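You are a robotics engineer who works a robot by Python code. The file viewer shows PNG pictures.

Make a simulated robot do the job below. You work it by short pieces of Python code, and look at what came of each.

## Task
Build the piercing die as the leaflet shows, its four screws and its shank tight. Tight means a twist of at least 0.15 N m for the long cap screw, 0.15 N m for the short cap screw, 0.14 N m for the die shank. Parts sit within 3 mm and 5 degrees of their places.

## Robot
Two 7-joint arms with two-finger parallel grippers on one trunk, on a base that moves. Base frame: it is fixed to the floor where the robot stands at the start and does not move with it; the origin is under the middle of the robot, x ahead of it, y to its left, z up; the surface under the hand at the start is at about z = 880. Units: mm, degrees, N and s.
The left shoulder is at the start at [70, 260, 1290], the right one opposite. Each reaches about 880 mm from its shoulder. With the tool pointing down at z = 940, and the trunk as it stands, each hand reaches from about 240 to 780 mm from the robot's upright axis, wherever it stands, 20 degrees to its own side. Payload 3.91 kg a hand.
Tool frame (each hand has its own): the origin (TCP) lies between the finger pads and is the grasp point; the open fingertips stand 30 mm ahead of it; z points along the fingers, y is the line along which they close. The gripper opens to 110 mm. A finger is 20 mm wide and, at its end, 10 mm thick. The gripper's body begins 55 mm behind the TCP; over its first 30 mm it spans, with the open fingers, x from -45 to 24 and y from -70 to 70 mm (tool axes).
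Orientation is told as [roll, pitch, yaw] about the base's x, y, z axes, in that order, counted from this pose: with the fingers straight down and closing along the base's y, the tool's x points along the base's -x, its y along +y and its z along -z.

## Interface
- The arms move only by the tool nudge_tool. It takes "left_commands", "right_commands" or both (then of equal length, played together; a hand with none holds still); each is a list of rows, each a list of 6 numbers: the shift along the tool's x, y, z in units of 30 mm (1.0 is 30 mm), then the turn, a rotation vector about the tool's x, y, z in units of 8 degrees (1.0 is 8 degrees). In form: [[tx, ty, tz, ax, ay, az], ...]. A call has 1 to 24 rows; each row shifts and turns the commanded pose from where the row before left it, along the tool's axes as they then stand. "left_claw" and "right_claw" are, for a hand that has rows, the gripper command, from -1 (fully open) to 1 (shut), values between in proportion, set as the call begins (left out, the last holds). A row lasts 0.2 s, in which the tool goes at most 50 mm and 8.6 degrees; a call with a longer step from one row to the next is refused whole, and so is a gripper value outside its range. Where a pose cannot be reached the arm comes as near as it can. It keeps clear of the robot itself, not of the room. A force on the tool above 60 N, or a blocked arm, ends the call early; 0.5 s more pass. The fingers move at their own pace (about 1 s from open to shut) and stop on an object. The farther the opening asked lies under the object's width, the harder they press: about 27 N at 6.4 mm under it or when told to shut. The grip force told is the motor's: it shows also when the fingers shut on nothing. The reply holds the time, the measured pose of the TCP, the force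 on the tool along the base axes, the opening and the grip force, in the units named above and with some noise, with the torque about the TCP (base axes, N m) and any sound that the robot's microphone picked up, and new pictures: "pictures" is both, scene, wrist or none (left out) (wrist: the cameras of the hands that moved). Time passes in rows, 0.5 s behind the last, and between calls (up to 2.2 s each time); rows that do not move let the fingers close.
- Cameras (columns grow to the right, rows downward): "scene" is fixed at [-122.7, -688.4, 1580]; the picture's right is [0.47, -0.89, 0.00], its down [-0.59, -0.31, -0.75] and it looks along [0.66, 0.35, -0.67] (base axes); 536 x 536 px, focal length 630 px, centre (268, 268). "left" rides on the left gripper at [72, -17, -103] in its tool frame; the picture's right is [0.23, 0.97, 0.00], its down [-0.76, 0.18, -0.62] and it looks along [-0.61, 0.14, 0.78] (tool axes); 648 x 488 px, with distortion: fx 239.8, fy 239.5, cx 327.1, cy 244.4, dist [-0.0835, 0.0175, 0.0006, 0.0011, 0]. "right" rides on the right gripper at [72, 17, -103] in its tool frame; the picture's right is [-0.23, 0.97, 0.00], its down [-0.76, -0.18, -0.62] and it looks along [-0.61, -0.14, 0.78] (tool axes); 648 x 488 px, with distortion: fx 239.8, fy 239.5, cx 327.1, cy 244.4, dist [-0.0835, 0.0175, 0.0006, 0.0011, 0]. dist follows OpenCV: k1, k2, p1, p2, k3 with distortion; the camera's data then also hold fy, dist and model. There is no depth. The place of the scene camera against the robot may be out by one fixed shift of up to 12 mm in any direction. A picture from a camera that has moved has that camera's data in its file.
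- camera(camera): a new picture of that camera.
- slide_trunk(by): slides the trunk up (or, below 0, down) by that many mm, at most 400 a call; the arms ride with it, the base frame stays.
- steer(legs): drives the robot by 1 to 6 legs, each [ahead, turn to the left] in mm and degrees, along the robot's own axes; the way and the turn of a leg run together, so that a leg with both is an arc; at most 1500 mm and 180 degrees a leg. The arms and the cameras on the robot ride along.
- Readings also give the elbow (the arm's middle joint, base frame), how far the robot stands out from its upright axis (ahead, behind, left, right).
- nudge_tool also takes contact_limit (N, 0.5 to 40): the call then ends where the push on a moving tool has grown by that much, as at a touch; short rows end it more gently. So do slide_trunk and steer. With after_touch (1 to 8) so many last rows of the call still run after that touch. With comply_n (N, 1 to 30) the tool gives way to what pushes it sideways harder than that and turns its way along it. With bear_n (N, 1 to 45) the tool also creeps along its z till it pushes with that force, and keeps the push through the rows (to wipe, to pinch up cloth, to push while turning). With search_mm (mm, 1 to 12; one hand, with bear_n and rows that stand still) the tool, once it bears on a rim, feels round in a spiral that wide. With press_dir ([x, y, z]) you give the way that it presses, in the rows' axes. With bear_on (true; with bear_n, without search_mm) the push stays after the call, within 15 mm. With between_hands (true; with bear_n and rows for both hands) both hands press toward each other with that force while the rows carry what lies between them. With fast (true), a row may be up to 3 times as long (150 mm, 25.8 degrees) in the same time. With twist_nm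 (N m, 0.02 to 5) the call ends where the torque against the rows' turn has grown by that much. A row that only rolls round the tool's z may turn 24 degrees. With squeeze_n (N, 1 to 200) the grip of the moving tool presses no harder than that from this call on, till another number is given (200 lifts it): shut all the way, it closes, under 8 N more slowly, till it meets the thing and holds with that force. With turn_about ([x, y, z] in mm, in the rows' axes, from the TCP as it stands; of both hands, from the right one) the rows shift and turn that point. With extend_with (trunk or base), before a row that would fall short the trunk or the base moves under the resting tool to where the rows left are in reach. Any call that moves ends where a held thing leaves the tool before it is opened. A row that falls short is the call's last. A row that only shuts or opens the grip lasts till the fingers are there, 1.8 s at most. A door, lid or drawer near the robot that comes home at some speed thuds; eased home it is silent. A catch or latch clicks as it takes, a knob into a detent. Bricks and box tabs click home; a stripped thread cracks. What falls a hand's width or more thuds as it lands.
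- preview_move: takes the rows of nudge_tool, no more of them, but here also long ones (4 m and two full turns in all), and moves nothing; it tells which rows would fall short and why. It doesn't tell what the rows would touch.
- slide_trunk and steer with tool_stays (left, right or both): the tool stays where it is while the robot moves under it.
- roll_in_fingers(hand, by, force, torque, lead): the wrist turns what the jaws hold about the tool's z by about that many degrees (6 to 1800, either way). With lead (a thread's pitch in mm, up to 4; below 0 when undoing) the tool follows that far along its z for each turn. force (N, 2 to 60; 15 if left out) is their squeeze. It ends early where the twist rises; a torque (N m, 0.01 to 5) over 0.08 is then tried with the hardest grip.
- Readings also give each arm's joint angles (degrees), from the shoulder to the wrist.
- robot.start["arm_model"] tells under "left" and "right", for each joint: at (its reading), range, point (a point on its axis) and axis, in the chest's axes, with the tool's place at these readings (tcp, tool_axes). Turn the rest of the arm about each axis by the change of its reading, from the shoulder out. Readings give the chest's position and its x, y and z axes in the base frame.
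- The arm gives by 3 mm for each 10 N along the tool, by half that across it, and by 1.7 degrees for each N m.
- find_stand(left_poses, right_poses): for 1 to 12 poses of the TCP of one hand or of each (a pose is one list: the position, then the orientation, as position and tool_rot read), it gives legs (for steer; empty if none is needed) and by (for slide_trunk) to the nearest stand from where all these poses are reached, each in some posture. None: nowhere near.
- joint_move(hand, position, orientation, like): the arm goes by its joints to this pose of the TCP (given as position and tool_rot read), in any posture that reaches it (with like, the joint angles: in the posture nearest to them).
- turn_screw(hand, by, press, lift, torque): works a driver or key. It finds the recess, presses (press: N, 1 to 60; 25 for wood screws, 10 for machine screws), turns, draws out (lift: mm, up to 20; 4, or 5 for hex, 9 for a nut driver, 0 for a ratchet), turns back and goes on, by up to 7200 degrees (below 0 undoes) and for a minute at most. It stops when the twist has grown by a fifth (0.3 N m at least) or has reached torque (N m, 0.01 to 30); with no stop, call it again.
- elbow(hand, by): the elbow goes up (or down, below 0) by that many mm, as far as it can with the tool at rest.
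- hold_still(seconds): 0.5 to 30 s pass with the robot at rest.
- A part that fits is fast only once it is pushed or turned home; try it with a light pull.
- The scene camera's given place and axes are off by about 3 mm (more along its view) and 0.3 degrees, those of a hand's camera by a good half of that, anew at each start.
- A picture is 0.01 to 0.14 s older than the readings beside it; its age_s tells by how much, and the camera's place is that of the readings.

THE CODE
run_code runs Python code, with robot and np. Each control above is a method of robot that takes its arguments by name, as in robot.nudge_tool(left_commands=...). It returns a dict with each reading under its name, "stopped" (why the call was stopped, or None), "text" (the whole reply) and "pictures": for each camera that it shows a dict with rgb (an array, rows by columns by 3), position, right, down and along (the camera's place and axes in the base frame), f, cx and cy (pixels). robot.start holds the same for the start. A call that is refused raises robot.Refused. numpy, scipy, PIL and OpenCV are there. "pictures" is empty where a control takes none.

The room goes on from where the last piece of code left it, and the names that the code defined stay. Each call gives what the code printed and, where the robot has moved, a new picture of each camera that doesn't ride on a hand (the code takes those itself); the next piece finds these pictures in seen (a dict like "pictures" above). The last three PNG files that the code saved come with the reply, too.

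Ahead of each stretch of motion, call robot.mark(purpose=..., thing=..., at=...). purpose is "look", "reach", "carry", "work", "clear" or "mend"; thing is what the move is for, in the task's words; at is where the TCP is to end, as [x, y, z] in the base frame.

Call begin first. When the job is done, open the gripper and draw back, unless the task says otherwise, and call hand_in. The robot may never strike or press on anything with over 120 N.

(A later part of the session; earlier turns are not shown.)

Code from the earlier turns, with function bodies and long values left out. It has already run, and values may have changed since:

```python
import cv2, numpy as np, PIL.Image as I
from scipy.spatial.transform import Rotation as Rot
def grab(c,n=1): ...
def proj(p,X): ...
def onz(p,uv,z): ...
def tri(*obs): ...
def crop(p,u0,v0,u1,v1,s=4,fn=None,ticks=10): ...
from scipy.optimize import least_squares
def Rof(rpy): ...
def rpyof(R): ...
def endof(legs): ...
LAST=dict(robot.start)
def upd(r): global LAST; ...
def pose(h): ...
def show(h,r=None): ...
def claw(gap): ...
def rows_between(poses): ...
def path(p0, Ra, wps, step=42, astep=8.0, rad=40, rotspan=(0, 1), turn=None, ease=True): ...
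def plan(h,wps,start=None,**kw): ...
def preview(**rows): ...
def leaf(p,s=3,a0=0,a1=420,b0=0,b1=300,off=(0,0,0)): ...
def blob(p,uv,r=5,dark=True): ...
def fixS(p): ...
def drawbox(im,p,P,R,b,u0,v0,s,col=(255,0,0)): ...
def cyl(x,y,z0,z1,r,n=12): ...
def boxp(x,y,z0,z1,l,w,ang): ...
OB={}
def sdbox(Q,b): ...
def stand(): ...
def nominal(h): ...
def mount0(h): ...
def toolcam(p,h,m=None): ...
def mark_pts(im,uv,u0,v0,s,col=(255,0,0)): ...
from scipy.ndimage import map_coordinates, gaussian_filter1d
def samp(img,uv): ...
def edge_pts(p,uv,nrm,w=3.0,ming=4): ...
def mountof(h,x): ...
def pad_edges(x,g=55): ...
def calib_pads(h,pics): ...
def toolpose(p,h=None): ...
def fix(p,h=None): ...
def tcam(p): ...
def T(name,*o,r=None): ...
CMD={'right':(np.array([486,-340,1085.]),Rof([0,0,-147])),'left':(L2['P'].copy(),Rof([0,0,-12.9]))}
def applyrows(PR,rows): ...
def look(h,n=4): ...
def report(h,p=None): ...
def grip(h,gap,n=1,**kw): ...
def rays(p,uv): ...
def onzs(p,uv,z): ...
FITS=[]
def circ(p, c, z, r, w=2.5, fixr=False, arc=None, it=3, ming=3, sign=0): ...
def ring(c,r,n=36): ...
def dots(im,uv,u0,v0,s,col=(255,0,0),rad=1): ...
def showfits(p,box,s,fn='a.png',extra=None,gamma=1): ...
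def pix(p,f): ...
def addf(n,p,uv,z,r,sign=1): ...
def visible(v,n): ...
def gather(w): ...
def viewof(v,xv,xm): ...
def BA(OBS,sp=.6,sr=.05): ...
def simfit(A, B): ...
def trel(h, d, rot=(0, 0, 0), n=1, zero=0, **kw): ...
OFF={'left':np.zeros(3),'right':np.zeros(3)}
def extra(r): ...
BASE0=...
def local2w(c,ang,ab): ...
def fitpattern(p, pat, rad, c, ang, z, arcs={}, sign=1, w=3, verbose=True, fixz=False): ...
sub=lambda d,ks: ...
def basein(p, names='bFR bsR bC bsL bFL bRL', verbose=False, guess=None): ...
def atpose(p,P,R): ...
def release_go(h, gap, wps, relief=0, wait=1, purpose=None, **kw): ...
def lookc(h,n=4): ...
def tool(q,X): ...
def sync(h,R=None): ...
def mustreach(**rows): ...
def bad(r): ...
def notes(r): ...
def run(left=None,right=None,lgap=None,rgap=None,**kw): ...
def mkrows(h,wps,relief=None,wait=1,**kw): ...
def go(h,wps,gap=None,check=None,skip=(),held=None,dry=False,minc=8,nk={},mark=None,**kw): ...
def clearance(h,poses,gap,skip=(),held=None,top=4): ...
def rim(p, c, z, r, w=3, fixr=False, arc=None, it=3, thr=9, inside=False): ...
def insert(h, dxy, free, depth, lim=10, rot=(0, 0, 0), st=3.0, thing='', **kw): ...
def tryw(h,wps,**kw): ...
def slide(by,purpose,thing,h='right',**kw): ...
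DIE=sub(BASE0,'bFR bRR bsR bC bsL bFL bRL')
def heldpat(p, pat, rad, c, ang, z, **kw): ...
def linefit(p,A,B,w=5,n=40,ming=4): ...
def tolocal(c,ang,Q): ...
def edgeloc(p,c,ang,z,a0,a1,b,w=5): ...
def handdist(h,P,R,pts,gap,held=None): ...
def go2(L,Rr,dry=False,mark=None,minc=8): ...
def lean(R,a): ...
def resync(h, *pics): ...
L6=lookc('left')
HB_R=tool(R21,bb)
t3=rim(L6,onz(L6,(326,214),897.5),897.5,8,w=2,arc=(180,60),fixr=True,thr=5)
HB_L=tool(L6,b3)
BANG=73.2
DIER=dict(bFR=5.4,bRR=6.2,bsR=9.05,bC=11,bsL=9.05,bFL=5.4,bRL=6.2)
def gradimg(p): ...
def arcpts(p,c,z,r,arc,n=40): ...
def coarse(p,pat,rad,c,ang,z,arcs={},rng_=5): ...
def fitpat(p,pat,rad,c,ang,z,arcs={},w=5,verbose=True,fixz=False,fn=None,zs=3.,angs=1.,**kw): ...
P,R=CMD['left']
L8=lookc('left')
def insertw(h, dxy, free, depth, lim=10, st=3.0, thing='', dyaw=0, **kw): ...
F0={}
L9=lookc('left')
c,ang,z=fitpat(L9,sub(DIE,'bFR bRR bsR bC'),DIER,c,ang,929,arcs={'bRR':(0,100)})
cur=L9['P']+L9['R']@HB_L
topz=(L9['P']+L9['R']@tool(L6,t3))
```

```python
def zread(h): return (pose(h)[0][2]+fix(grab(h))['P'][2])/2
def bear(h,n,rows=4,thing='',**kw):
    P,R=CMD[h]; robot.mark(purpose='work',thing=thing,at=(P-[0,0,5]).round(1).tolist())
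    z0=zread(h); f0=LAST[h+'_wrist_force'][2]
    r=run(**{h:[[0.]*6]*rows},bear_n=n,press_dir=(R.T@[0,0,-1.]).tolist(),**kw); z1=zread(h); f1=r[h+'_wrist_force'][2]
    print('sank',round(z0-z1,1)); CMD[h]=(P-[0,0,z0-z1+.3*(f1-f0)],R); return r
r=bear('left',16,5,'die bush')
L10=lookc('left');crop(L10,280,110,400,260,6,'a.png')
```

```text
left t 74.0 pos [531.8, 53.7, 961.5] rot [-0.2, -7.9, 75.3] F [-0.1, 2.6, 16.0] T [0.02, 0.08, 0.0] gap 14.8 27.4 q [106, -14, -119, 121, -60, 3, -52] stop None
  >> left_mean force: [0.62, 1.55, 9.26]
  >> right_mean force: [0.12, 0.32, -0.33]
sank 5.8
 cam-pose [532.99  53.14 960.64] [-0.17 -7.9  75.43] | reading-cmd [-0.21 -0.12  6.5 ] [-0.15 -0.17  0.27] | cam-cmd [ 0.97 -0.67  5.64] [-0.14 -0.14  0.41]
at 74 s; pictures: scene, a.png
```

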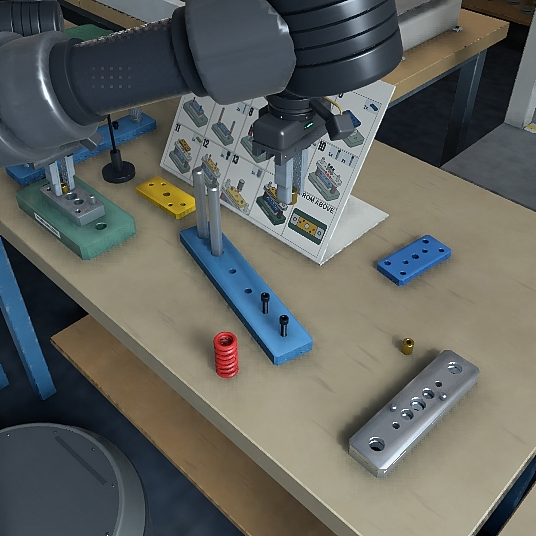

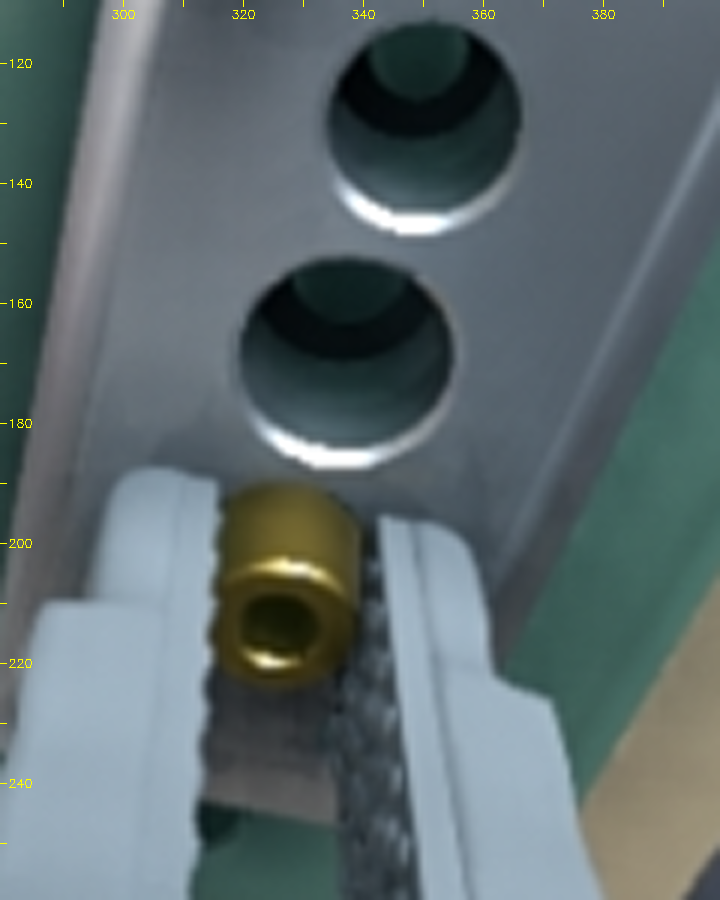

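```python
P,R=CMD['left']; axis_xy=(P+R@HB_L)[:2]
RV=Rof([0,0,-285])
go('left',[P+[0,0,17],(np.r_[axis_xy,975],RV)],gap=23,relief=5,wait=0,skip=['dow2'],rotspan=(.4,1),step=14,mark=('work','die bush'))
L11=lookc('left');crop(L11,280,110,400,260,6,'b.png')
r=bear('left',35,8,'die bush',lgap=0)
L12=lookc('left');crop(L12,280,110,400,260,6,'a.png')
```

```text
clearance [(44.9, 'key', 'body', 0), (51.1, 'dow1', 'fing', 0), (127.9, 'rackL', 'tip', 0), (135.0, 'pun1', 'wrist', 3)]
left t 75.4 pos [532.6, 56.3, 976.2] rot [0.3, -0.1, 75.0] F [0.9, 0.5, 0.4] T [0.0, -0.03, 0.03] gap 22.7 0.1 q [107, -7, -117, 127, -57, -3, -53] stop None
 cam-pose [532.48  56.18 976.46] [ 0.17 -0.09 74.94] | reading-cmd [-0.1  -2.07  1.2 ] [0.17 0.26 0.  ] | cam-cmd [-0.21 -2.19  1.46] [ 0.13  0.14 -0.06]
left t 77.3 pos [532.7, 57.0, 959.7] rot [-0.1, -0.1, 74.9] F [2.6, 1.6, 36.5] T [0.08, 0.01, -0.01] gap 0.1 20.7 q [104, -8, -118, 126, -57, -5, -54] stop None
  >> left_mean force: [1.4, 0.66, 14.29]
  >> right_mean force: [0.18, -0.15, -0.42]
sank 17.0
 cam-pose [532.57  57.03 959.06] [-0.07 -0.06 74.95] | reading-cmd [ 0.   -1.37 12.48] [ 0.07 -0.12 -0.1 ] | cam-cmd [-0.13 -1.34 11.84] [ 0.04 -0.09 -0.05]
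at 77 s; pictures: scene, b.png, a.png
```

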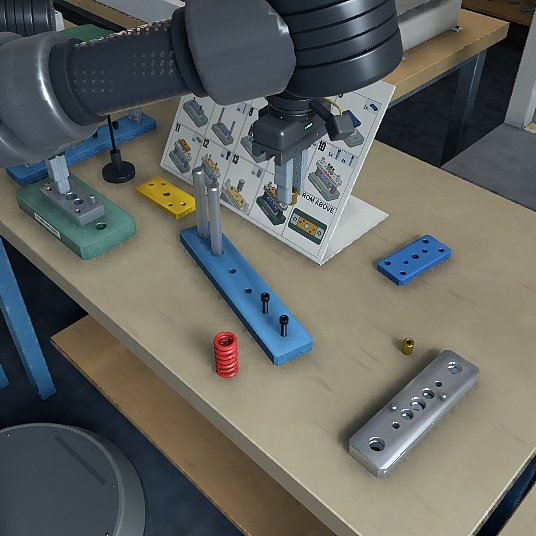

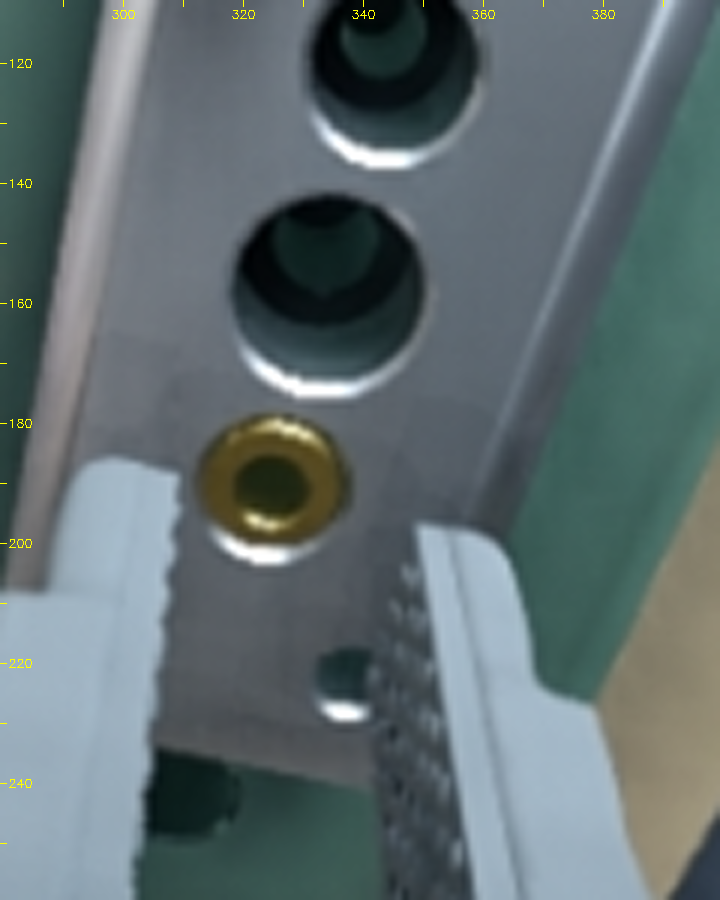

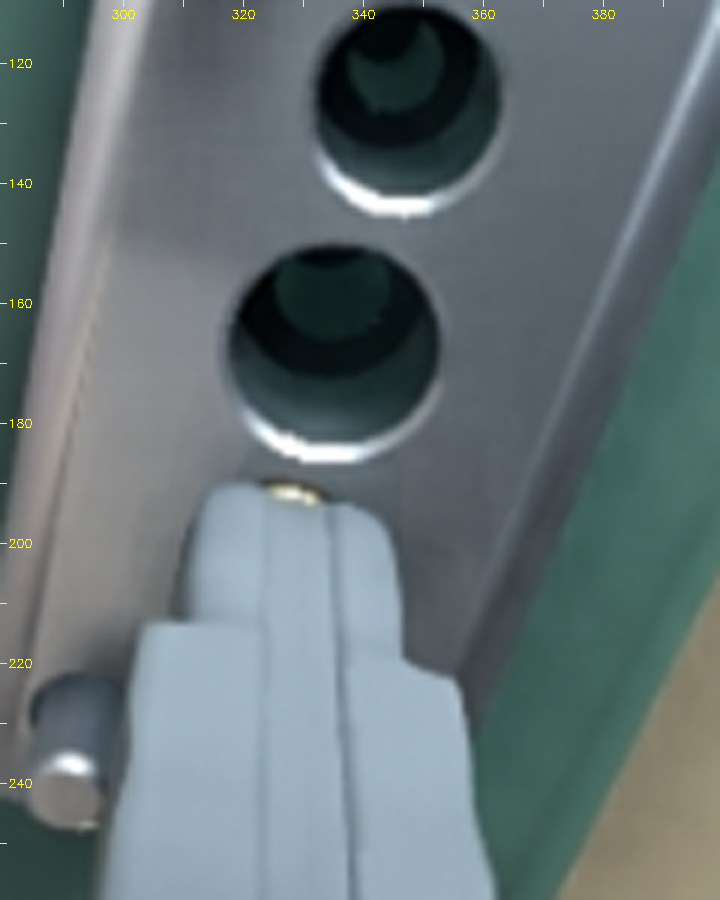

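```python
BC=np.array([525.8,33.2]);DZ=929.;BZ=908.5
OFF['right']=np.array([0,0,0.])
P0=CMD['left'][0]
Lm=dict(wps=[P0+[0,0,90],([620,250,1090],Rof([0,0,-138]))],turn=147,relief=10,wait=0,gap=40,rotspan=(.2,1),skip=['dow2'],rad=60)
RB=Rof([0,0,BANG])
Rm=dict(wps=[[545,-170,1092],[BC[0],BC[1]-25,1040],(np.r_[BC,DZ+22]-RB@(HB_R+[0,0,1]),RB)],held=[-12,10,-10,10,20,43],rad=60,delay=7,step=38)
go2(Lm,Rm,mark=('carry','die bush','right'))
R22=lookc('right');L13=lookc('left')
FITS.clear()
c,ang,z=fitpat(R22,sub(DIE,'bFR bRR bsR'),DIER,BC,BANG,DZ,arcs={'bRR':(0,100)})
edgeloc(R22,c,ang,z-20.5,-80,0,55,4);edgeloc(R22,c,ang,z-20.5,-80,0,-55,4)
showfits(R22,(150,0,500,300),3);crop(L13,150,0,500,300,3,'b.png')
```

```text
left 23 clearance [(45.2, 'key', 'body', 1), (55.5, 'dow1', 'fing', 0), (90.5, 'pun1', 'tip', 11), (95.9, 'pun2', 'tip', 11)]
right 21 clearance [(17.6, 'pilA', 'held', 3), (19.8, 'pilB', 'held', 5), (27.4, 'dow1', 'held', 13), (33.3, 'dow2', 'held', 14)]
left t 82.3 pos [620.8, 250.6, 1089.9] rot [0.3, 0.0, -137.7] F [-0.1, -0.5, -0.6] T [0.01, 0.0, -0.01] gap 40.0 0.1 q [127, 32, -122, 142, -60, 11, 69] stop None
right t 82.3 pos [523.7, 31.7, 994.1] rot [0.2, 0.0, 73.4] F [0.1, -0.1, 0.1] T [0.01, -0.01, -0.04] gap 18.6 27.2 q [106, -8, -111, 126, -62, 0, 134] stop None
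 cam-pose [521.89  30.21 993.59] [ 0.22  0.04 73.38] | reading-cmd [-1.16  0.41  1.6 ] [0.06 0.19 0.2 ] | cam-cmd [-2.97 -1.09  1.09] [0.03 0.22 0.18]
 cam-pose [ 620.47  250.95 1090.29] [   0.19   -0.02 -137.62] | reading-cmd [ 0.8  0.6 -0.1] [-0.22 -0.2   0.3 ] | cam-cmd [0.47 0.95 0.29] [-0.16 -0.11  0.38]
pattern [527.77  33.47] 72.83 929.02 | bFR [-0.02  0.04] r5.5 bRR [-0.05 -0.06] r6.1 bsR [0.1  0.02] r8.8
edge b=54.36 slope -0.43 deg res 0.06 n 40
edge b=-54.36 slope -0.43 deg res 0.08 n 40
at 82 s; pictures: scene, a.png, b.png
```

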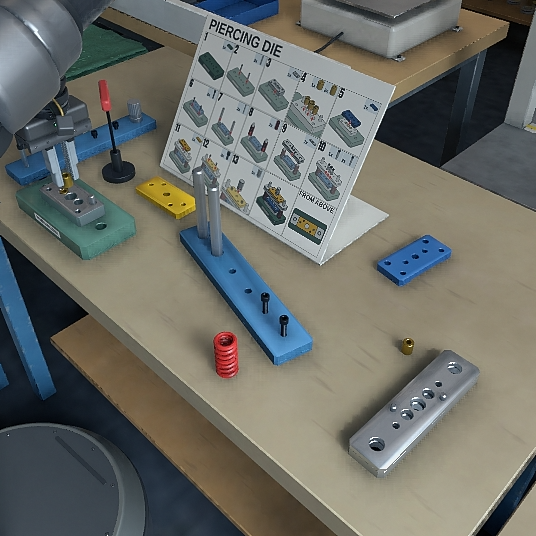

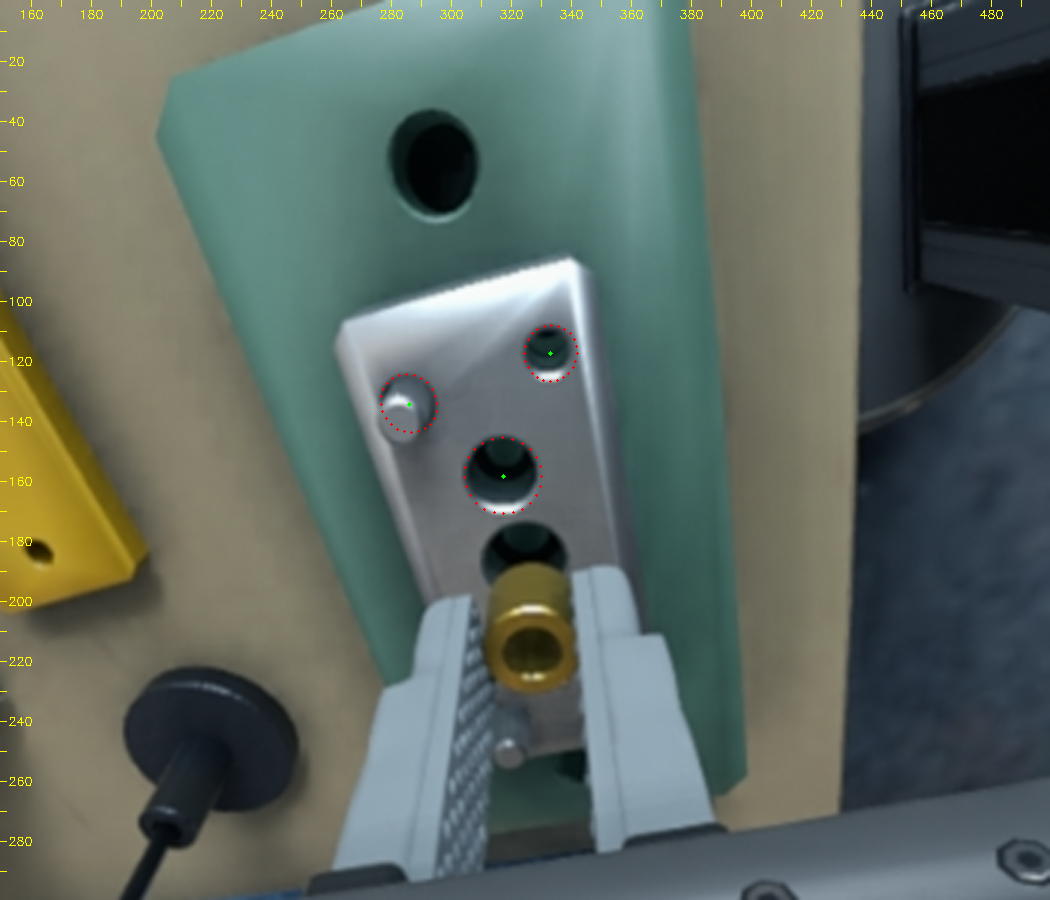

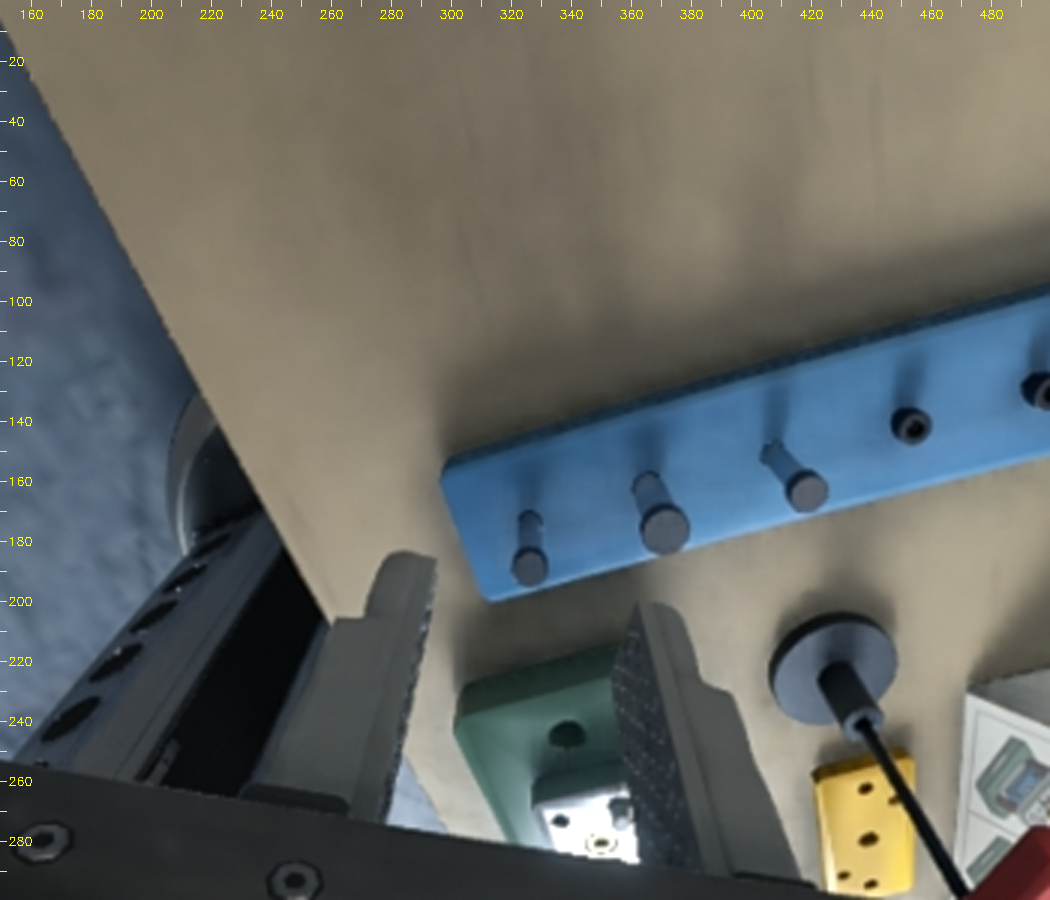

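```python
def locate(p,holes,edges,c,ang,z,w=5,verbose=True,zs=4.,angs=.6):
    # holes: name->(ab,dz,r,arc); edges: list of (a0,a1,b,dz); z = level that dz counts from
    G=gradimg(p); X=np.vstack([arcpts(p,local2w(c,ang,ab),z+dz,r-.3,arc) for ab,dz,r,arc in holes.values()])
    d=np.arange(-w,w+.01,.4); D=np.array([[a,b,0] for a in d for b in d]); uv=proj(p,X[None]+D[:,None])
    s=map_coordinates(G,[uv[...,1].ravel(),uv[...,0].ravel()],order=1,mode='nearest').reshape(len(D),-1).mean(1)
    c=np.array(c[:2])+D[s.argmax(),:2]; z0,a0=z,ang
    for it in range(3):
        m={}; n0=len(FITS)
        for n,(ab,dz,r,arc) in holes.items():
            f=rim(p,local2w(c,ang,ab),z+dz,r,w=1.2,it=2,arc=arc,fixr=(arc is not None and arc[1]<95))
            if f is not None and f[4]<.35 and abs(f[3]-r)<.8: m[n]=f
        if it<2: del FITS[n0:]
        uv={n:pix(p,f) for n,f in m.items()}
        E=[linefit(p,np.r_[local2w(c,ang,[e[0],e[2]]),z+e[3]],np.r_[local2w(c,ang,[e[1],e[2]]),z+e[3]],3.5,20)[1] for e in edges]
        def eres(x): return [tolocal(x[:2],x[2],onzs(p,ee,x[3]+e[3]))[:,1]-e[2] if len(ee) else np.zeros(0) for e,ee in zip(edges,E)]
        def res(x): return np.concatenate([proj(p,np.r_[local2w(x[:2],x[2],holes[n][0]),x[3]+holes[n][1]])-uv[n] for n in m]+[r*.6 for r in eres(x)]+[[(x[3]-z0)/zs*.2,(x[2]-a0)/angs*.2]])
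        s=least_squares(res,np.r_[c,ang,z],loss='soft_l1',f_scale=.2); c,ang,z=s.x[:2],s.x[2],s.x[3]
    if verbose: print('located',c,round(ang,2),round(z,2),'|',' '.join('%s %s r%.1f'%(n,tolocal(c,ang,onz(p,uv[n],z+holes[n][1]))-holes[n][0],m[n][3]) for n in m),'| edges',[round(float(np.median(r)),2) for r in eres(s.x) if len(r)])
    return c,ang,z
def H(pat,rad,names,dz=0,arcs={}): return {n:(np.array(pat[n],float),dz,rad[n],arcs.get(n)) for n in names.split()}
PILR=dict(bPR=9.8,bPL=9.8)
FITS.clear()
holes={**H(DIE,DIER,'bFR bRR bsR bC',0,{'bRR':(0,100),'bC':(0,80)}),**H(BASE0,PILR,'bPR',-20.3)}
c,ang,z=locate(R22,holes,[(-85,0,55,-21),(-85,0,-55,-21)],BC,BANG,927.5)
cur=R22['P']+R22['R']@HB_R;print(cur,c-cur[:2],cur[2]-1-z)
showfits(R22,(260,20,400,240),4,extra=proj(R22,ring(cur,10)))
```

```text
located [527.9   33.85] 73.15 927.26 | bFR [-0.03 -0.26] r5.5 bRR [-0.2   0.07] r6.2 bsR [0.26 0.06] r8.9 bC [-0.08  0.14] r11.0 bPR [0.2  0.08] r10.0 | edges [0.01, -0.01]
[525.65  33.23 952.  ] [2.25 0.62] 23.741026977564275
at 82 s; pictures: a.png
```

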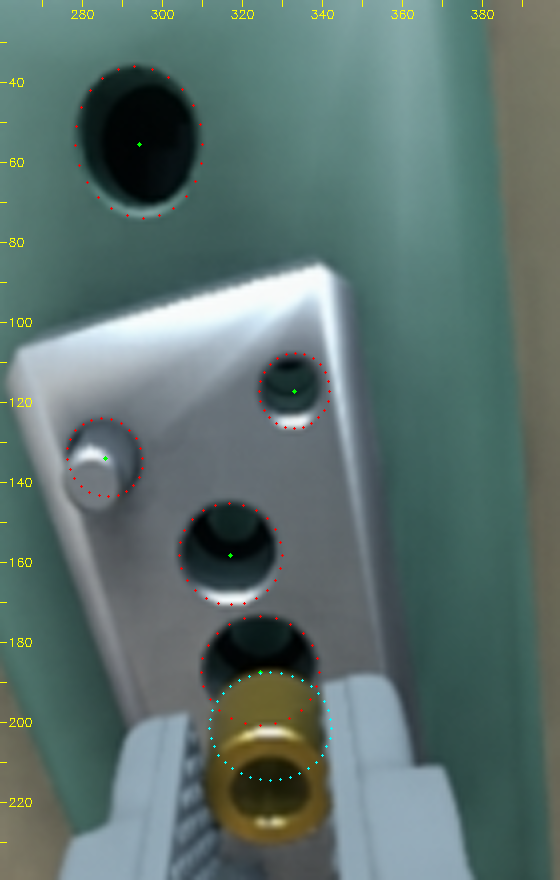

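```python
r=insertw('right',[2.3,.85],19,14,lim=13,thing='die bush')
R23=lookc('right');crop(R23,270,130,390,260,6,'a.png')
```

```text
right t 84.4 pos [525.1, 32.3, 961.1] rot [0.2, 0.1, 73.4] F [-0.6, 0.5, -0.8] T [-0.01, 0.01, -0.01] gap 18.6 27.3 q [102, -8, -114, 123, -62, -4, 132] stop None
went down 33.5 of 33
 cam-pose [525.83  31.12 959.61] [ 0.26  0.09 73.34] | reading-cmd [-2.06  0.16  1.6 ] [-0.04  0.22  0.2 ] | cam-cmd [-1.34 -1.03  0.12] [-0.01  0.28  0.14]
at 84 s; pictures: scene, a.png
```

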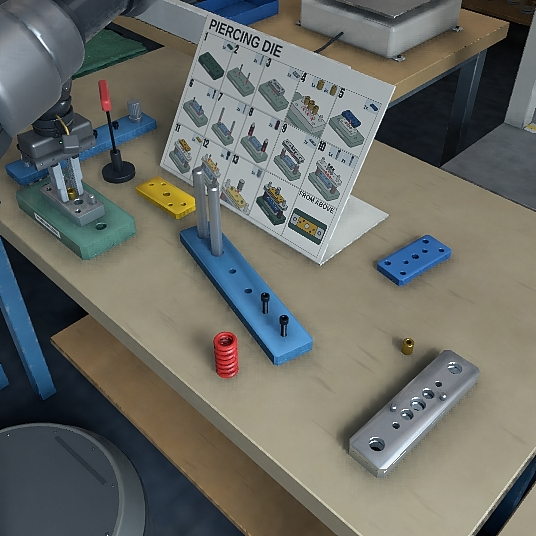

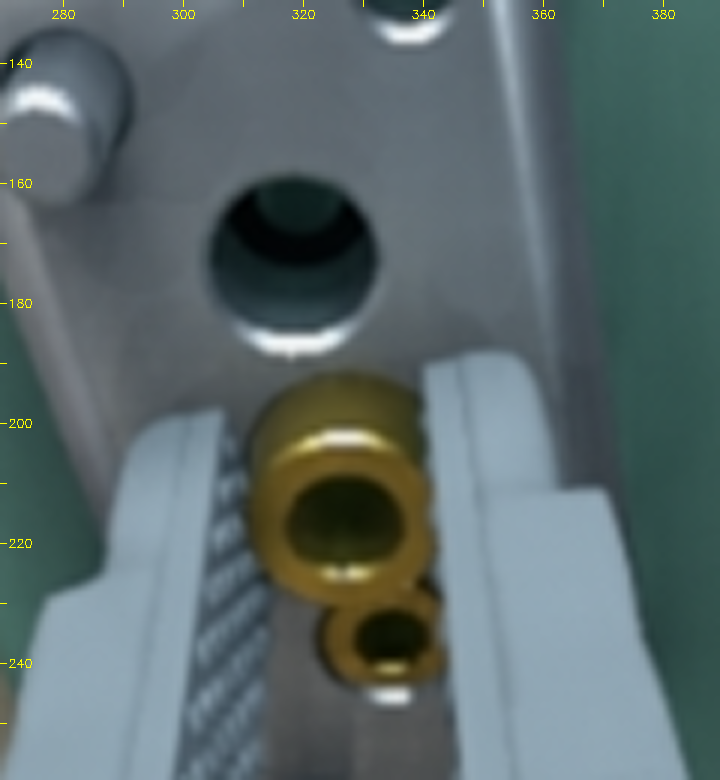

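```python
robot.mark(purpose='clear',thing='die bush',at=CMD['right'][0].round(1).tolist())
grip('right',29)
R24=lookc('right');crop(R24,270,130,390,260,6,'a.png')
P0=CMD['right'][0]; RS=Rof([0,0,95])
BS=np.array([503.5,-588.5])
tryw('right',[P0+[0,0,70],[545,-160,1080],[535,-330,1080],(np.r_[BS,960],RS)],rad=60,rotspan=(.1,.9))
print([ (yaw,handdist('right',np.r_[local2w(BC,BANG,[-23,0]),960],Rof([0,0,yaw]),OB['dow1'],25)) for yaw in (73,85,95,105)])
```

```text
right t 85.0 pos [524.8, 31.6, 959.1] rot [0.2, 0.1, 73.4] F [0.0, -0.4, 0.3] T [0.01, 0.01, -0.03] gap 28.8 0.0 q [102, -8, -114, 124, -62, -4, 132] stop None
  >> left_mean force: [-0.05, -0.17, 0.1]
  >> right_mean force: [0.07, 0.34, -0.16]
 cam-pose [524.62  31.26 959.9 ] [ 0.12  0.05 73.41] | reading-cmd [-2.36 -0.54 -0.4 ] [-0.04  0.22  0.2 ] | cam-cmd [-2.55 -0.89  0.41] [-0.01  0.13  0.21]
clearance [(20.4, 'pilB', 'tip', 7), (21.9, 'pilA', 'tip', 9), (28.4, 'dow1', 'tip', 0), (32.9, 'dow2', 'tip', 0)]
19 rows ok
[(73, (np.float64(5.917013758593786), 'tip')), (85, (np.float64(8.825016498614493), 'tip')), (95, (np.float64(11.425263920871352), 'tip')), (105, (np.float64(14.090953647647392), 'tip'))]
at 85 s; pictures: scene, a.png
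```

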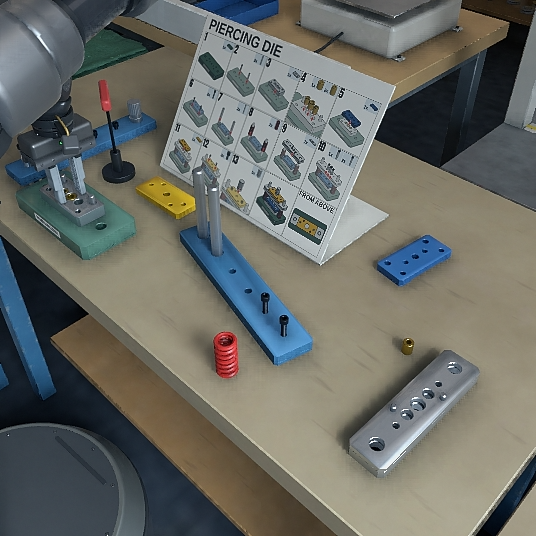

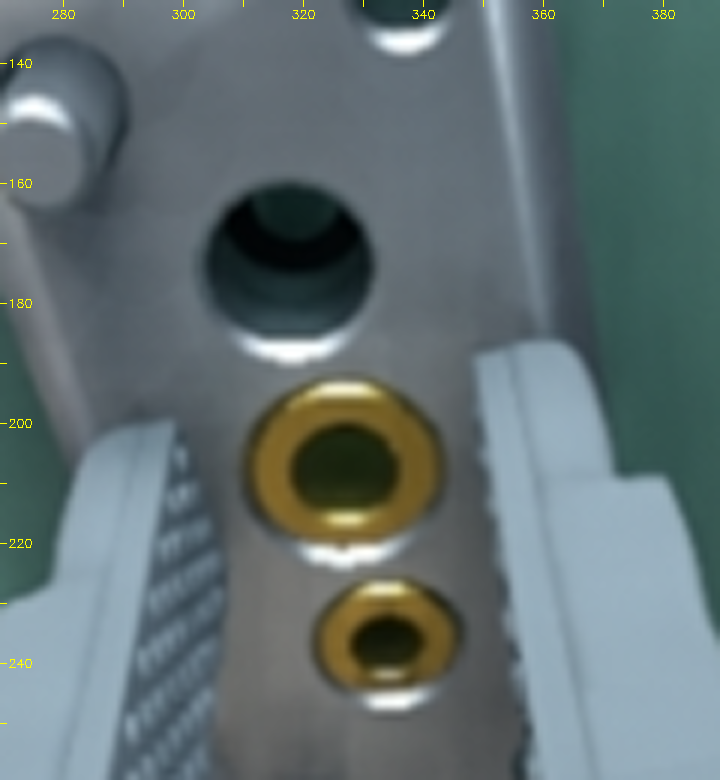

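```python
CMD['right']=(CMD['right'][0]+[-1.2,-.5,.5],CMD['right'][1]);P0=CMD['right'][0]
go('right',[P0+[0,0,70],[545,-160,1080],[535,-330,1080],(np.r_[BS,960],RS)],rad=60,rotspan=(.1,.9),mark=('reach','die bush'))
R25=lookc('right')
FITS.clear()
fb=rim(R25,onz(R25,(326,186),897.5),897.5,8,w=4,arc=(180,100));print(fb,tool(R25,fb))
showfits(R25,(270,130,390,240),7)
```

```text
clearance [(20.4, 'pilB', 'tip', 7), (21.9, 'pilA', 'tip', 9), (27.5, 'dow1', 'tip', 0), (33.7, 'dow2', 'tip', 0)]
right t 89.9 pos [505.0, -587.8, 959.1] rot [0.4, -0.1, 95.1] F [-0.4, 0.0, 0.2] T [0.02, -0.04, -0.03] gap 28.8 0.1 q [109, 71, -129, 84, -69, 8, -5] stop None
 cam-pose [ 504.44 -586.89  957.79] [ 0.27 -0.05 95.  ] | reading-cmd [ 1.5  0.7 -0.9] [0.06 0.41 0.1 ] | cam-cmd [ 0.94  1.61 -2.21] [ 0.03  0.27 -0.  ]
[ 502.07 -589.4   897.5     7.92    0.07   50.  ] [ 0.85  1.14 62.51]
at 90 s; pictures: scene, a.png
```

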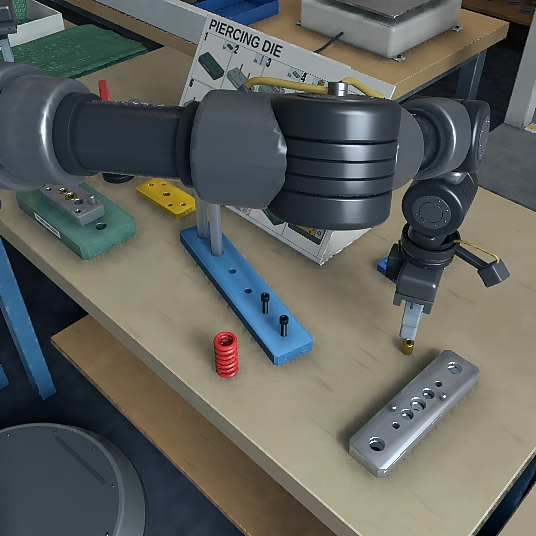

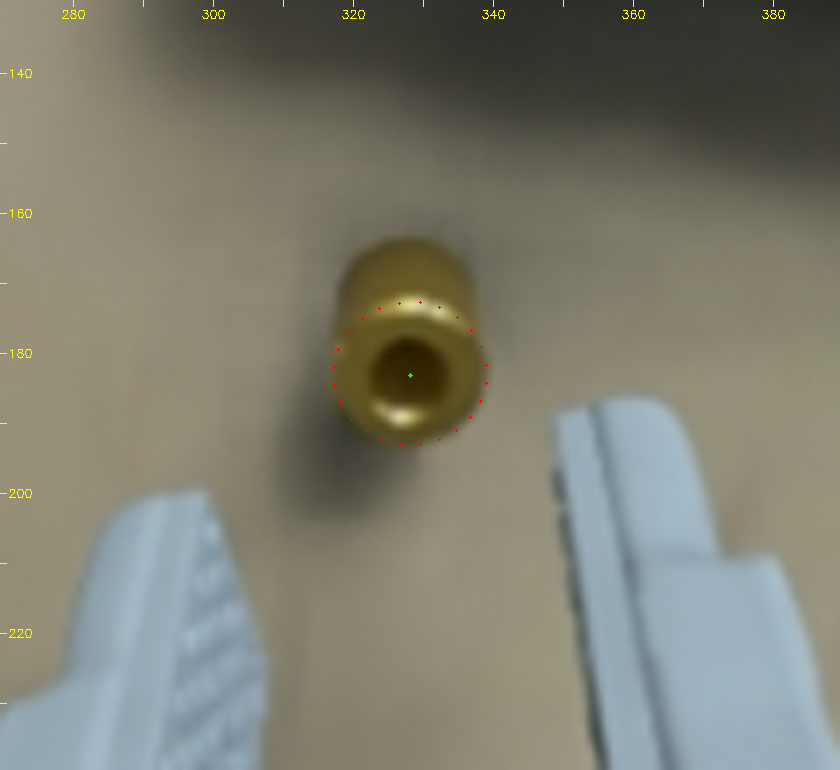

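```python
OFF['right']=np.array([0,0,-1.3])
P,R=CMD['right']; go('right',[(P+R@[1.3,1.4,39.7],R)],step=20,mark=('reach','die bush'))
grip('right',0)
R26=lookc('right')
FITS.clear()
tb=rim(R26,onz(R26,(326.5,214.5),897.5),897.5,8,w=3,arc=(180,60),fixr=True,thr=5);bb=rim(R26,tb,878.5,8,w=3,arc=(0,60),thr=5,fixr=True)
HB_R=tool(R26,bb);print(tool(R26,tb),HB_R);showfits(R26,(290,170,360,240),10,'b.png')
P0=CMD['right'][0]; hr=local2w(BC,BANG,[-23,0])
go('right',[P0+[0,0,90],[535,-340,1092],[545,-170,1092],[hr[0],hr[1]-25,1045],(np.r_[hr,DZ+25]-RS@(HB_R+[0,0,1])+[1.5,0,0],RS)],held=[-10,10,-8,8,20,43],rad=60,mark=('carry','die bush'))
R27=lookc('right')
FITS.clear()
holes={**H(DIE,DIER,'bFR bRR bsR',0,{'bRR':(0,100),'bsR':(0,90)}),**H(BASE0,PILR,'bPR',-20.3)}
c,ang,z=locate(R27,holes,[(-95,-10,55,-21),(-95,-10,-55,-21)],BC+[1.5,0],BANG,929)
cur=R27['P']+R27['R']@HB_R;print(cur,local2w(c,ang,[-23,0])-cur[:2],cur[2]-1-z)
showfits(R27,(200,20,440,240),4,extra=proj(R27,ring(cur,8)))
```

```text
clearance [(25.8, 'holder', 'tip', 4), (113.1, 'rackR', 'box', 4), (129.1, 'scrA', 'box', 4), (143.5, 'scrB', 'joint', 4)]
right t 91.1 pos [504.6, -589.4, 920.0] rot [0.4, -0.1, 95.1] F [0.2, 0.3, -0.6] T [0.01, 0.0, 0.03] gap 28.8 0.1 q [101, 70, -127, 82, -64, 7, -6] stop None
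right t 91.9 pos [503.2, -589.1, 922.7] rot [0.4, -0.1, 95.1] F [-0.8, 0.9, 0.8] T [-0.01, -0.02, 0.02] gap 15.0 26.7 q [101, 70, -127, 82, -65, 7, -6] stop None
  >> left_mean force: [-0.09, 0.07, -0.26]
  >> right_mean force: [-0.17, 0.1, 0.34]
 cam-pose [ 501.71 -590.47  920.36] [ 0.31 -0.12 95.03] | reading-cmd [0.98 0.82 2.4 ] [0.06 0.41 0.1 ] | cam-cmd [-0.51 -0.56  0.06] [0.09 0.32 0.03]
[ 0.31 -0.34 21.5 ] [ 0.03 -0.21 40.5 ]
clearance [(13.6, 'dow1', 'held', 19), (20.8, 'pilA', 'held', 11), (22.2, 'pilB', 'held', 12), (28.6, 'holder', 'tip', 0)]
right t 96.1 pos [520.9, 14.6, 994.8] rot [0.4, 0.0, 95.1] F [0.4, -1.0, 0.7] T [0.03, 0.0, -0.01] gap 15.0 27.1 q [105, -4, -110, 129, -65, -1, 112] stop None
 cam-pose [519.7   11.4  993.65] [ 0.36 -0.04 95.14] | reading-cmd [ 0.46  3.41 -0.7 ] [-0.04  0.4   0.1 ] | cam-cmd [-0.74  0.21 -1.85] [0.01 0.36 0.14]
located [525.21  33.15] 73.21 928.47 | bFR [0.01 0.03] r5.3 bRR [-0.08  0.18] r6.4 bsR [-0.06  0.05] r9.1 bPR [0.09 0.01] r10.0 | edges [-0.0, -0.03]
[520.38  11.17 953.7 ] [-1.82 -0.04] 24.22821864146465
at 96 s; pictures: scene, b.png, a.png
```

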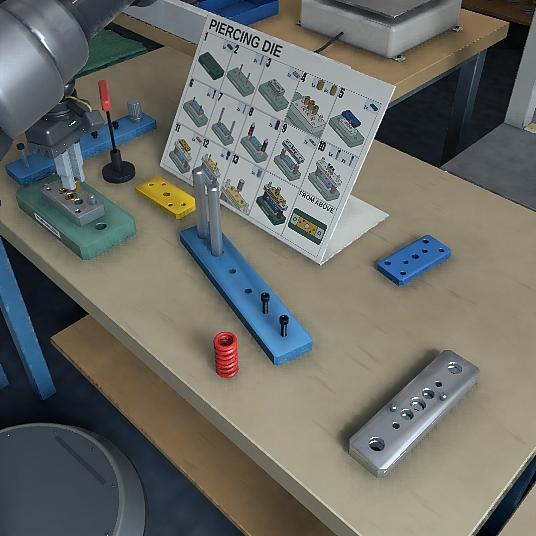

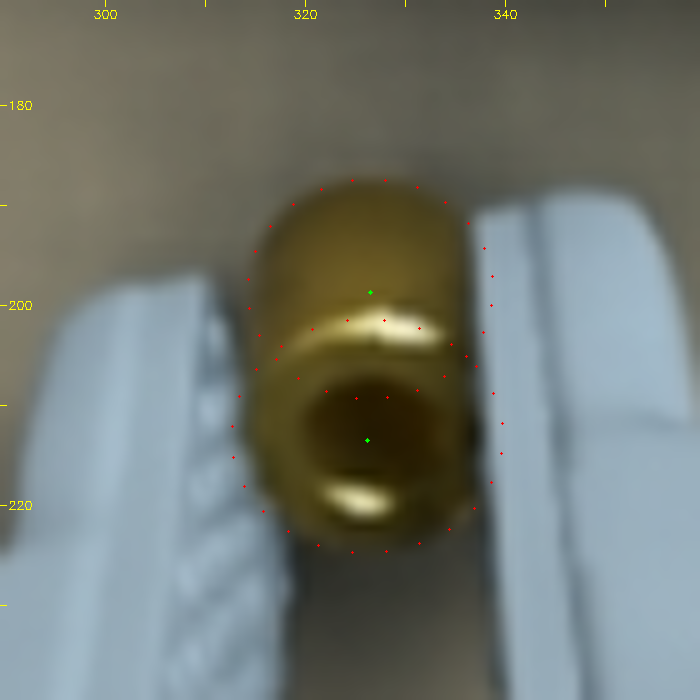

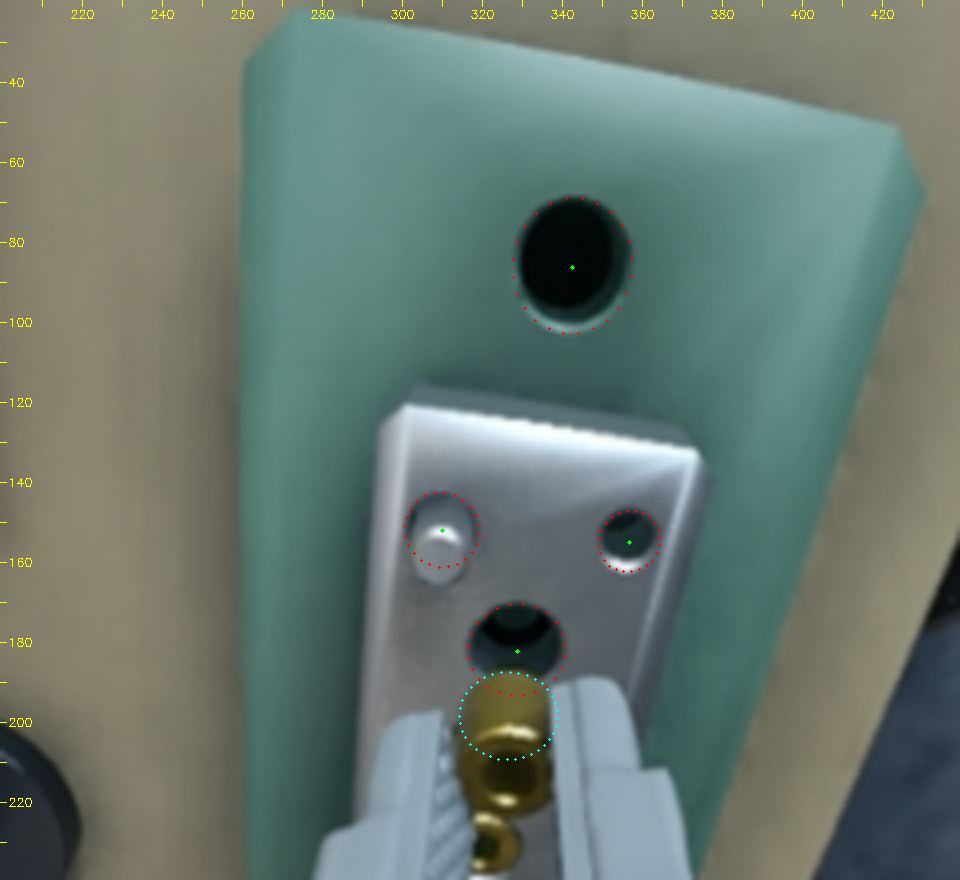

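```python
r=insertw('right',[-1.82,0.05],19.5,13.5,lim=13,thing='die bush')
if not bad(r):
    robot.mark(purpose='clear',thing='die bush',at=CMD['right'][0].round(1).tolist())
    grip('right',24)
R28=lookc('right');crop(R28,270,130,390,270,6,'a.png')
```

```text
right t 98.2 pos [518.4, 12.9, 962.0] rot [0.4, -0.1, 95.1] F [0.3, -0.1, -0.9] T [0.02, 0.0, 0.02] gap 15.0 27.3 q [100, -5, -113, 127, -65, -5, 111] stop None
went down 31.8 of 33.0
right t 98.8 pos [519.5, 12.7, 962.4] rot [0.4, 0.0, 95.1] F [0.0, -0.1, 0.5] T [-0.02, 0.01, 0.01] gap 23.8 0.2 q [100, -5, -113, 127, -65, -5, 111] stop None
  >> left_mean force: [-0.1, 0.28, -0.12]
  >> right_mean force: [-0.07, 0.25, 0.17]
 cam-pose [517.64  12.97 962.44] [ 0.35 -0.03 95.05] | reading-cmd [ 0.88  1.46 -0.1 ] [-0.04  0.4   0.1 ] | cam-cmd [-0.98  1.73 -0.06] [0.   0.35 0.05]
at 99 s; pictures: scene, a.png
```

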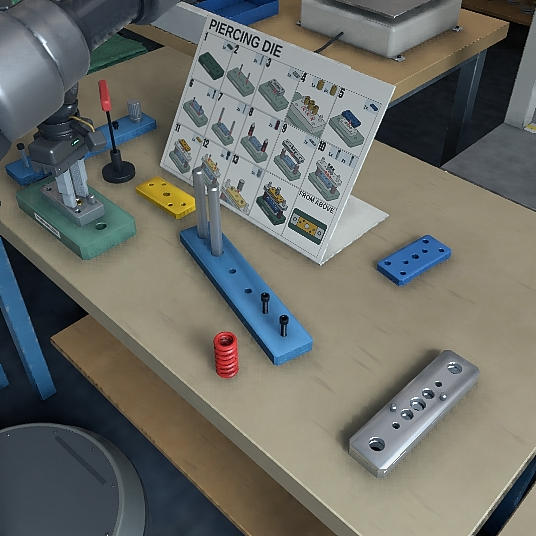

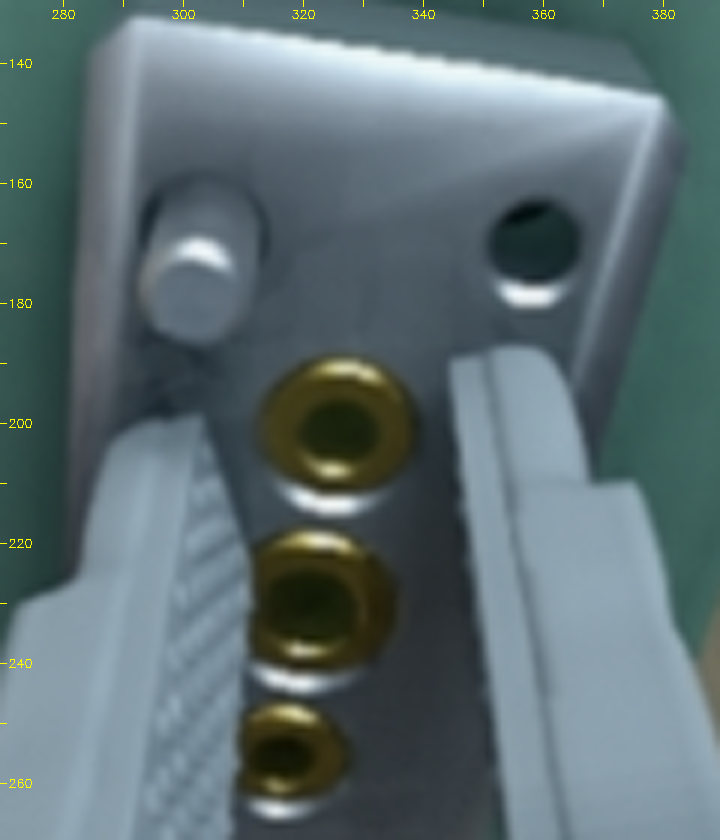

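```python
OFF['right']=np.array([0,0,-.5])
P0=CMD['right'][0]; SC=np.array([691.7,-540.5]); RS=Rof([0,0,155.1])
wps=[P0+[0,0,70],[545,-160,1080],[560,-330,1080],[650,-540,1020],(np.r_[SC,965],RS)]
go('right',wps,gap=70,rad=60,rotspan=(.1,.9),minc=7,mark=('reach','stripper plate'))
R29=lookc('right')
STR=dict(bFR=5.0,bRR=5.8,bsR=4.8,bC=6.2,bsL=4.8,bFL=5.0,bRL=5.8)
FITS.clear()
c,ang,z=fitpat(R29,DIE,STR,SC,155.1,892)
print(tool(R29,np.r_[c,z]),rpyof(R29['R']))
showfits(R29,(240,60,400,260),5)
```

```text
clearance [(22.0, 'pilB', 'tip', 8), (24.2, 'pilA', 'tip', 8), (26.6, 'dow1', 'tip', 0), (28.5, 'leaflet', 'tip', 14)]
right t 103.1 pos [693.2, -537.6, 963.8] rot [0.1, -0.2, 155.4] F [-1.4, 0.1, -0.2] T [0.02, -0.01, 0.04] gap 69.9 0.0 q [98, 38, -130, 50, -65, 27, -63] stop None
 cam-pose [ 692.49 -539.73  963.21] [  0.14  -0.04 155.38] | reading-cmd [ 1.5  2.9 -1.2] [-0.01  0.22  0.3 ] | cam-cmd [ 0.79  0.77 -1.79] [-0.11  0.1   0.28]
pattern [ 690.45 -540.63] 155.13 892.12 | bFR [ 0.02 -0.02] r4.6 bRR [0.01 0.05] r5.2 bsR [ 0.02 -0.02] r4.6 bC [-0.05  0.01] r6.1 bsL [-0.13 -0.11] r4.5 bFL [ 0.08 -0.04] r4.4 bRL [-0.    0.11] r5.2
[-0.94  0.49 72.38] [  0.12  -0.12 155.39]
at 103 s; pictures: scene, a.png
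```

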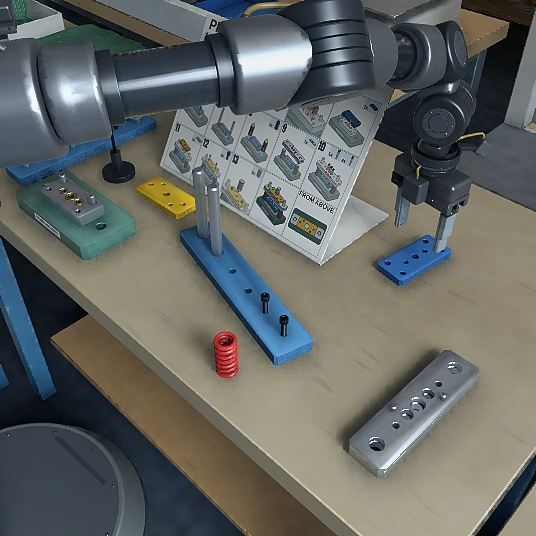

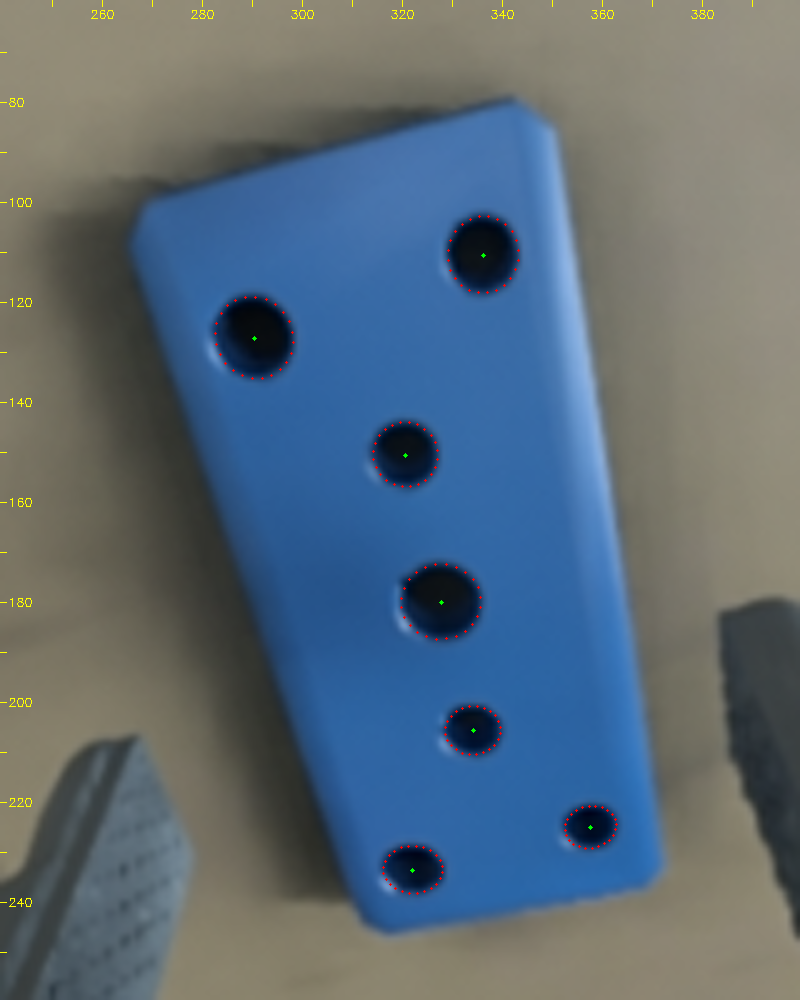

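```python
P,R=CMD['right']; go('right',[(P+R@[-.7,.75,52.3],Rof([0,0,154.85]))],step=25,mark=('reach','stripper plate'))
grip('right',0)
R30=lookc('right')
STR=dict(bFR=4.55,bRR=5.25,bsR=4.55,bC=6.1,bsL=4.55,bFL=4.55,bRL=5.25)
FITS.clear()
q,c,ang,z=heldpat(R30,DIE,STR,[0,0],180,-20.1)
showfits(q,(225,75,400,300),4,'b.png')
P0=CMD['right'][0];RB=Rof([0,0,73.05])
wps=[P0+[0,0,80],[600,-480,1050],[545,-340,1088],[540,-150,1088],[BC[0],BC[1]-20,1040],(np.r_[BC+[1,0],989],RB)]
tryw('right',wps,held=[-63,63,-28,28,18,35],rotspan=(.15,.85),rad=50)
```

```text
clearance [(40.4, 'leaflet', 'body', 0), (150.0, 'holder', 'body', 4), (186.2, 'rackR', 'joint', 4), (212.4, 'scrB', 'joint', 4)]
right t 104.2 pos [692.0, -538.2, 911.4] rot [0.2, -0.5, 154.9] F [-0.3, 0.1, -0.9] T [-0.02, 0.02, 0.01] gap 69.9 0.1 q [89, 37, -124, 43, -64, 24, -66] stop None
right t 105.3 pos [692.1, -539.9, 911.6] rot [0.0, -0.3, 155.0] F [-1.0, 0.5, 1.9] T [0.04, 0.12, 0.03] gap 55.6 26.5 q [89, 37, -124, 43, -64, 24, -66] stop None
  >> left_mean force: [-0.27, -0.11, 0.1]
  >> right_mean force: [0.22, 0.13, 0.27]
 cam-pose [ 692.02 -540.34  910.9 ] [  0.06  -0.33 154.95] | reading-cmd [ 1.35  0.99 -1.1 ] [0.13 0.27 0.15] | cam-cmd [ 1.27  0.55 -1.8 ] [0.09 0.33 0.1 ]
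pattern [0.06 0.01] 180.14 -19.06 | bFR [ 0.11 -0.19] r4.7 bRR [-0.01  0.06] r5.3 bsR [-0.13  0.01] r4.6 bC [0.11 0.58] r6.5 bsL [-0.02 -0.14] r4.6 bFL [-0.11 -0.11] r4.5 bRL [-0.02  0.05] r5.4
clearance [(10.7, 'dow1', 'held', 20), (10.7, 'dow2', 'held', 20), (19.2, 'pilB', 'held', 14), (22.7, 'pilA', 'held', 9)]
20 rows ok
at 105 s; pictures: scene, b.png
```

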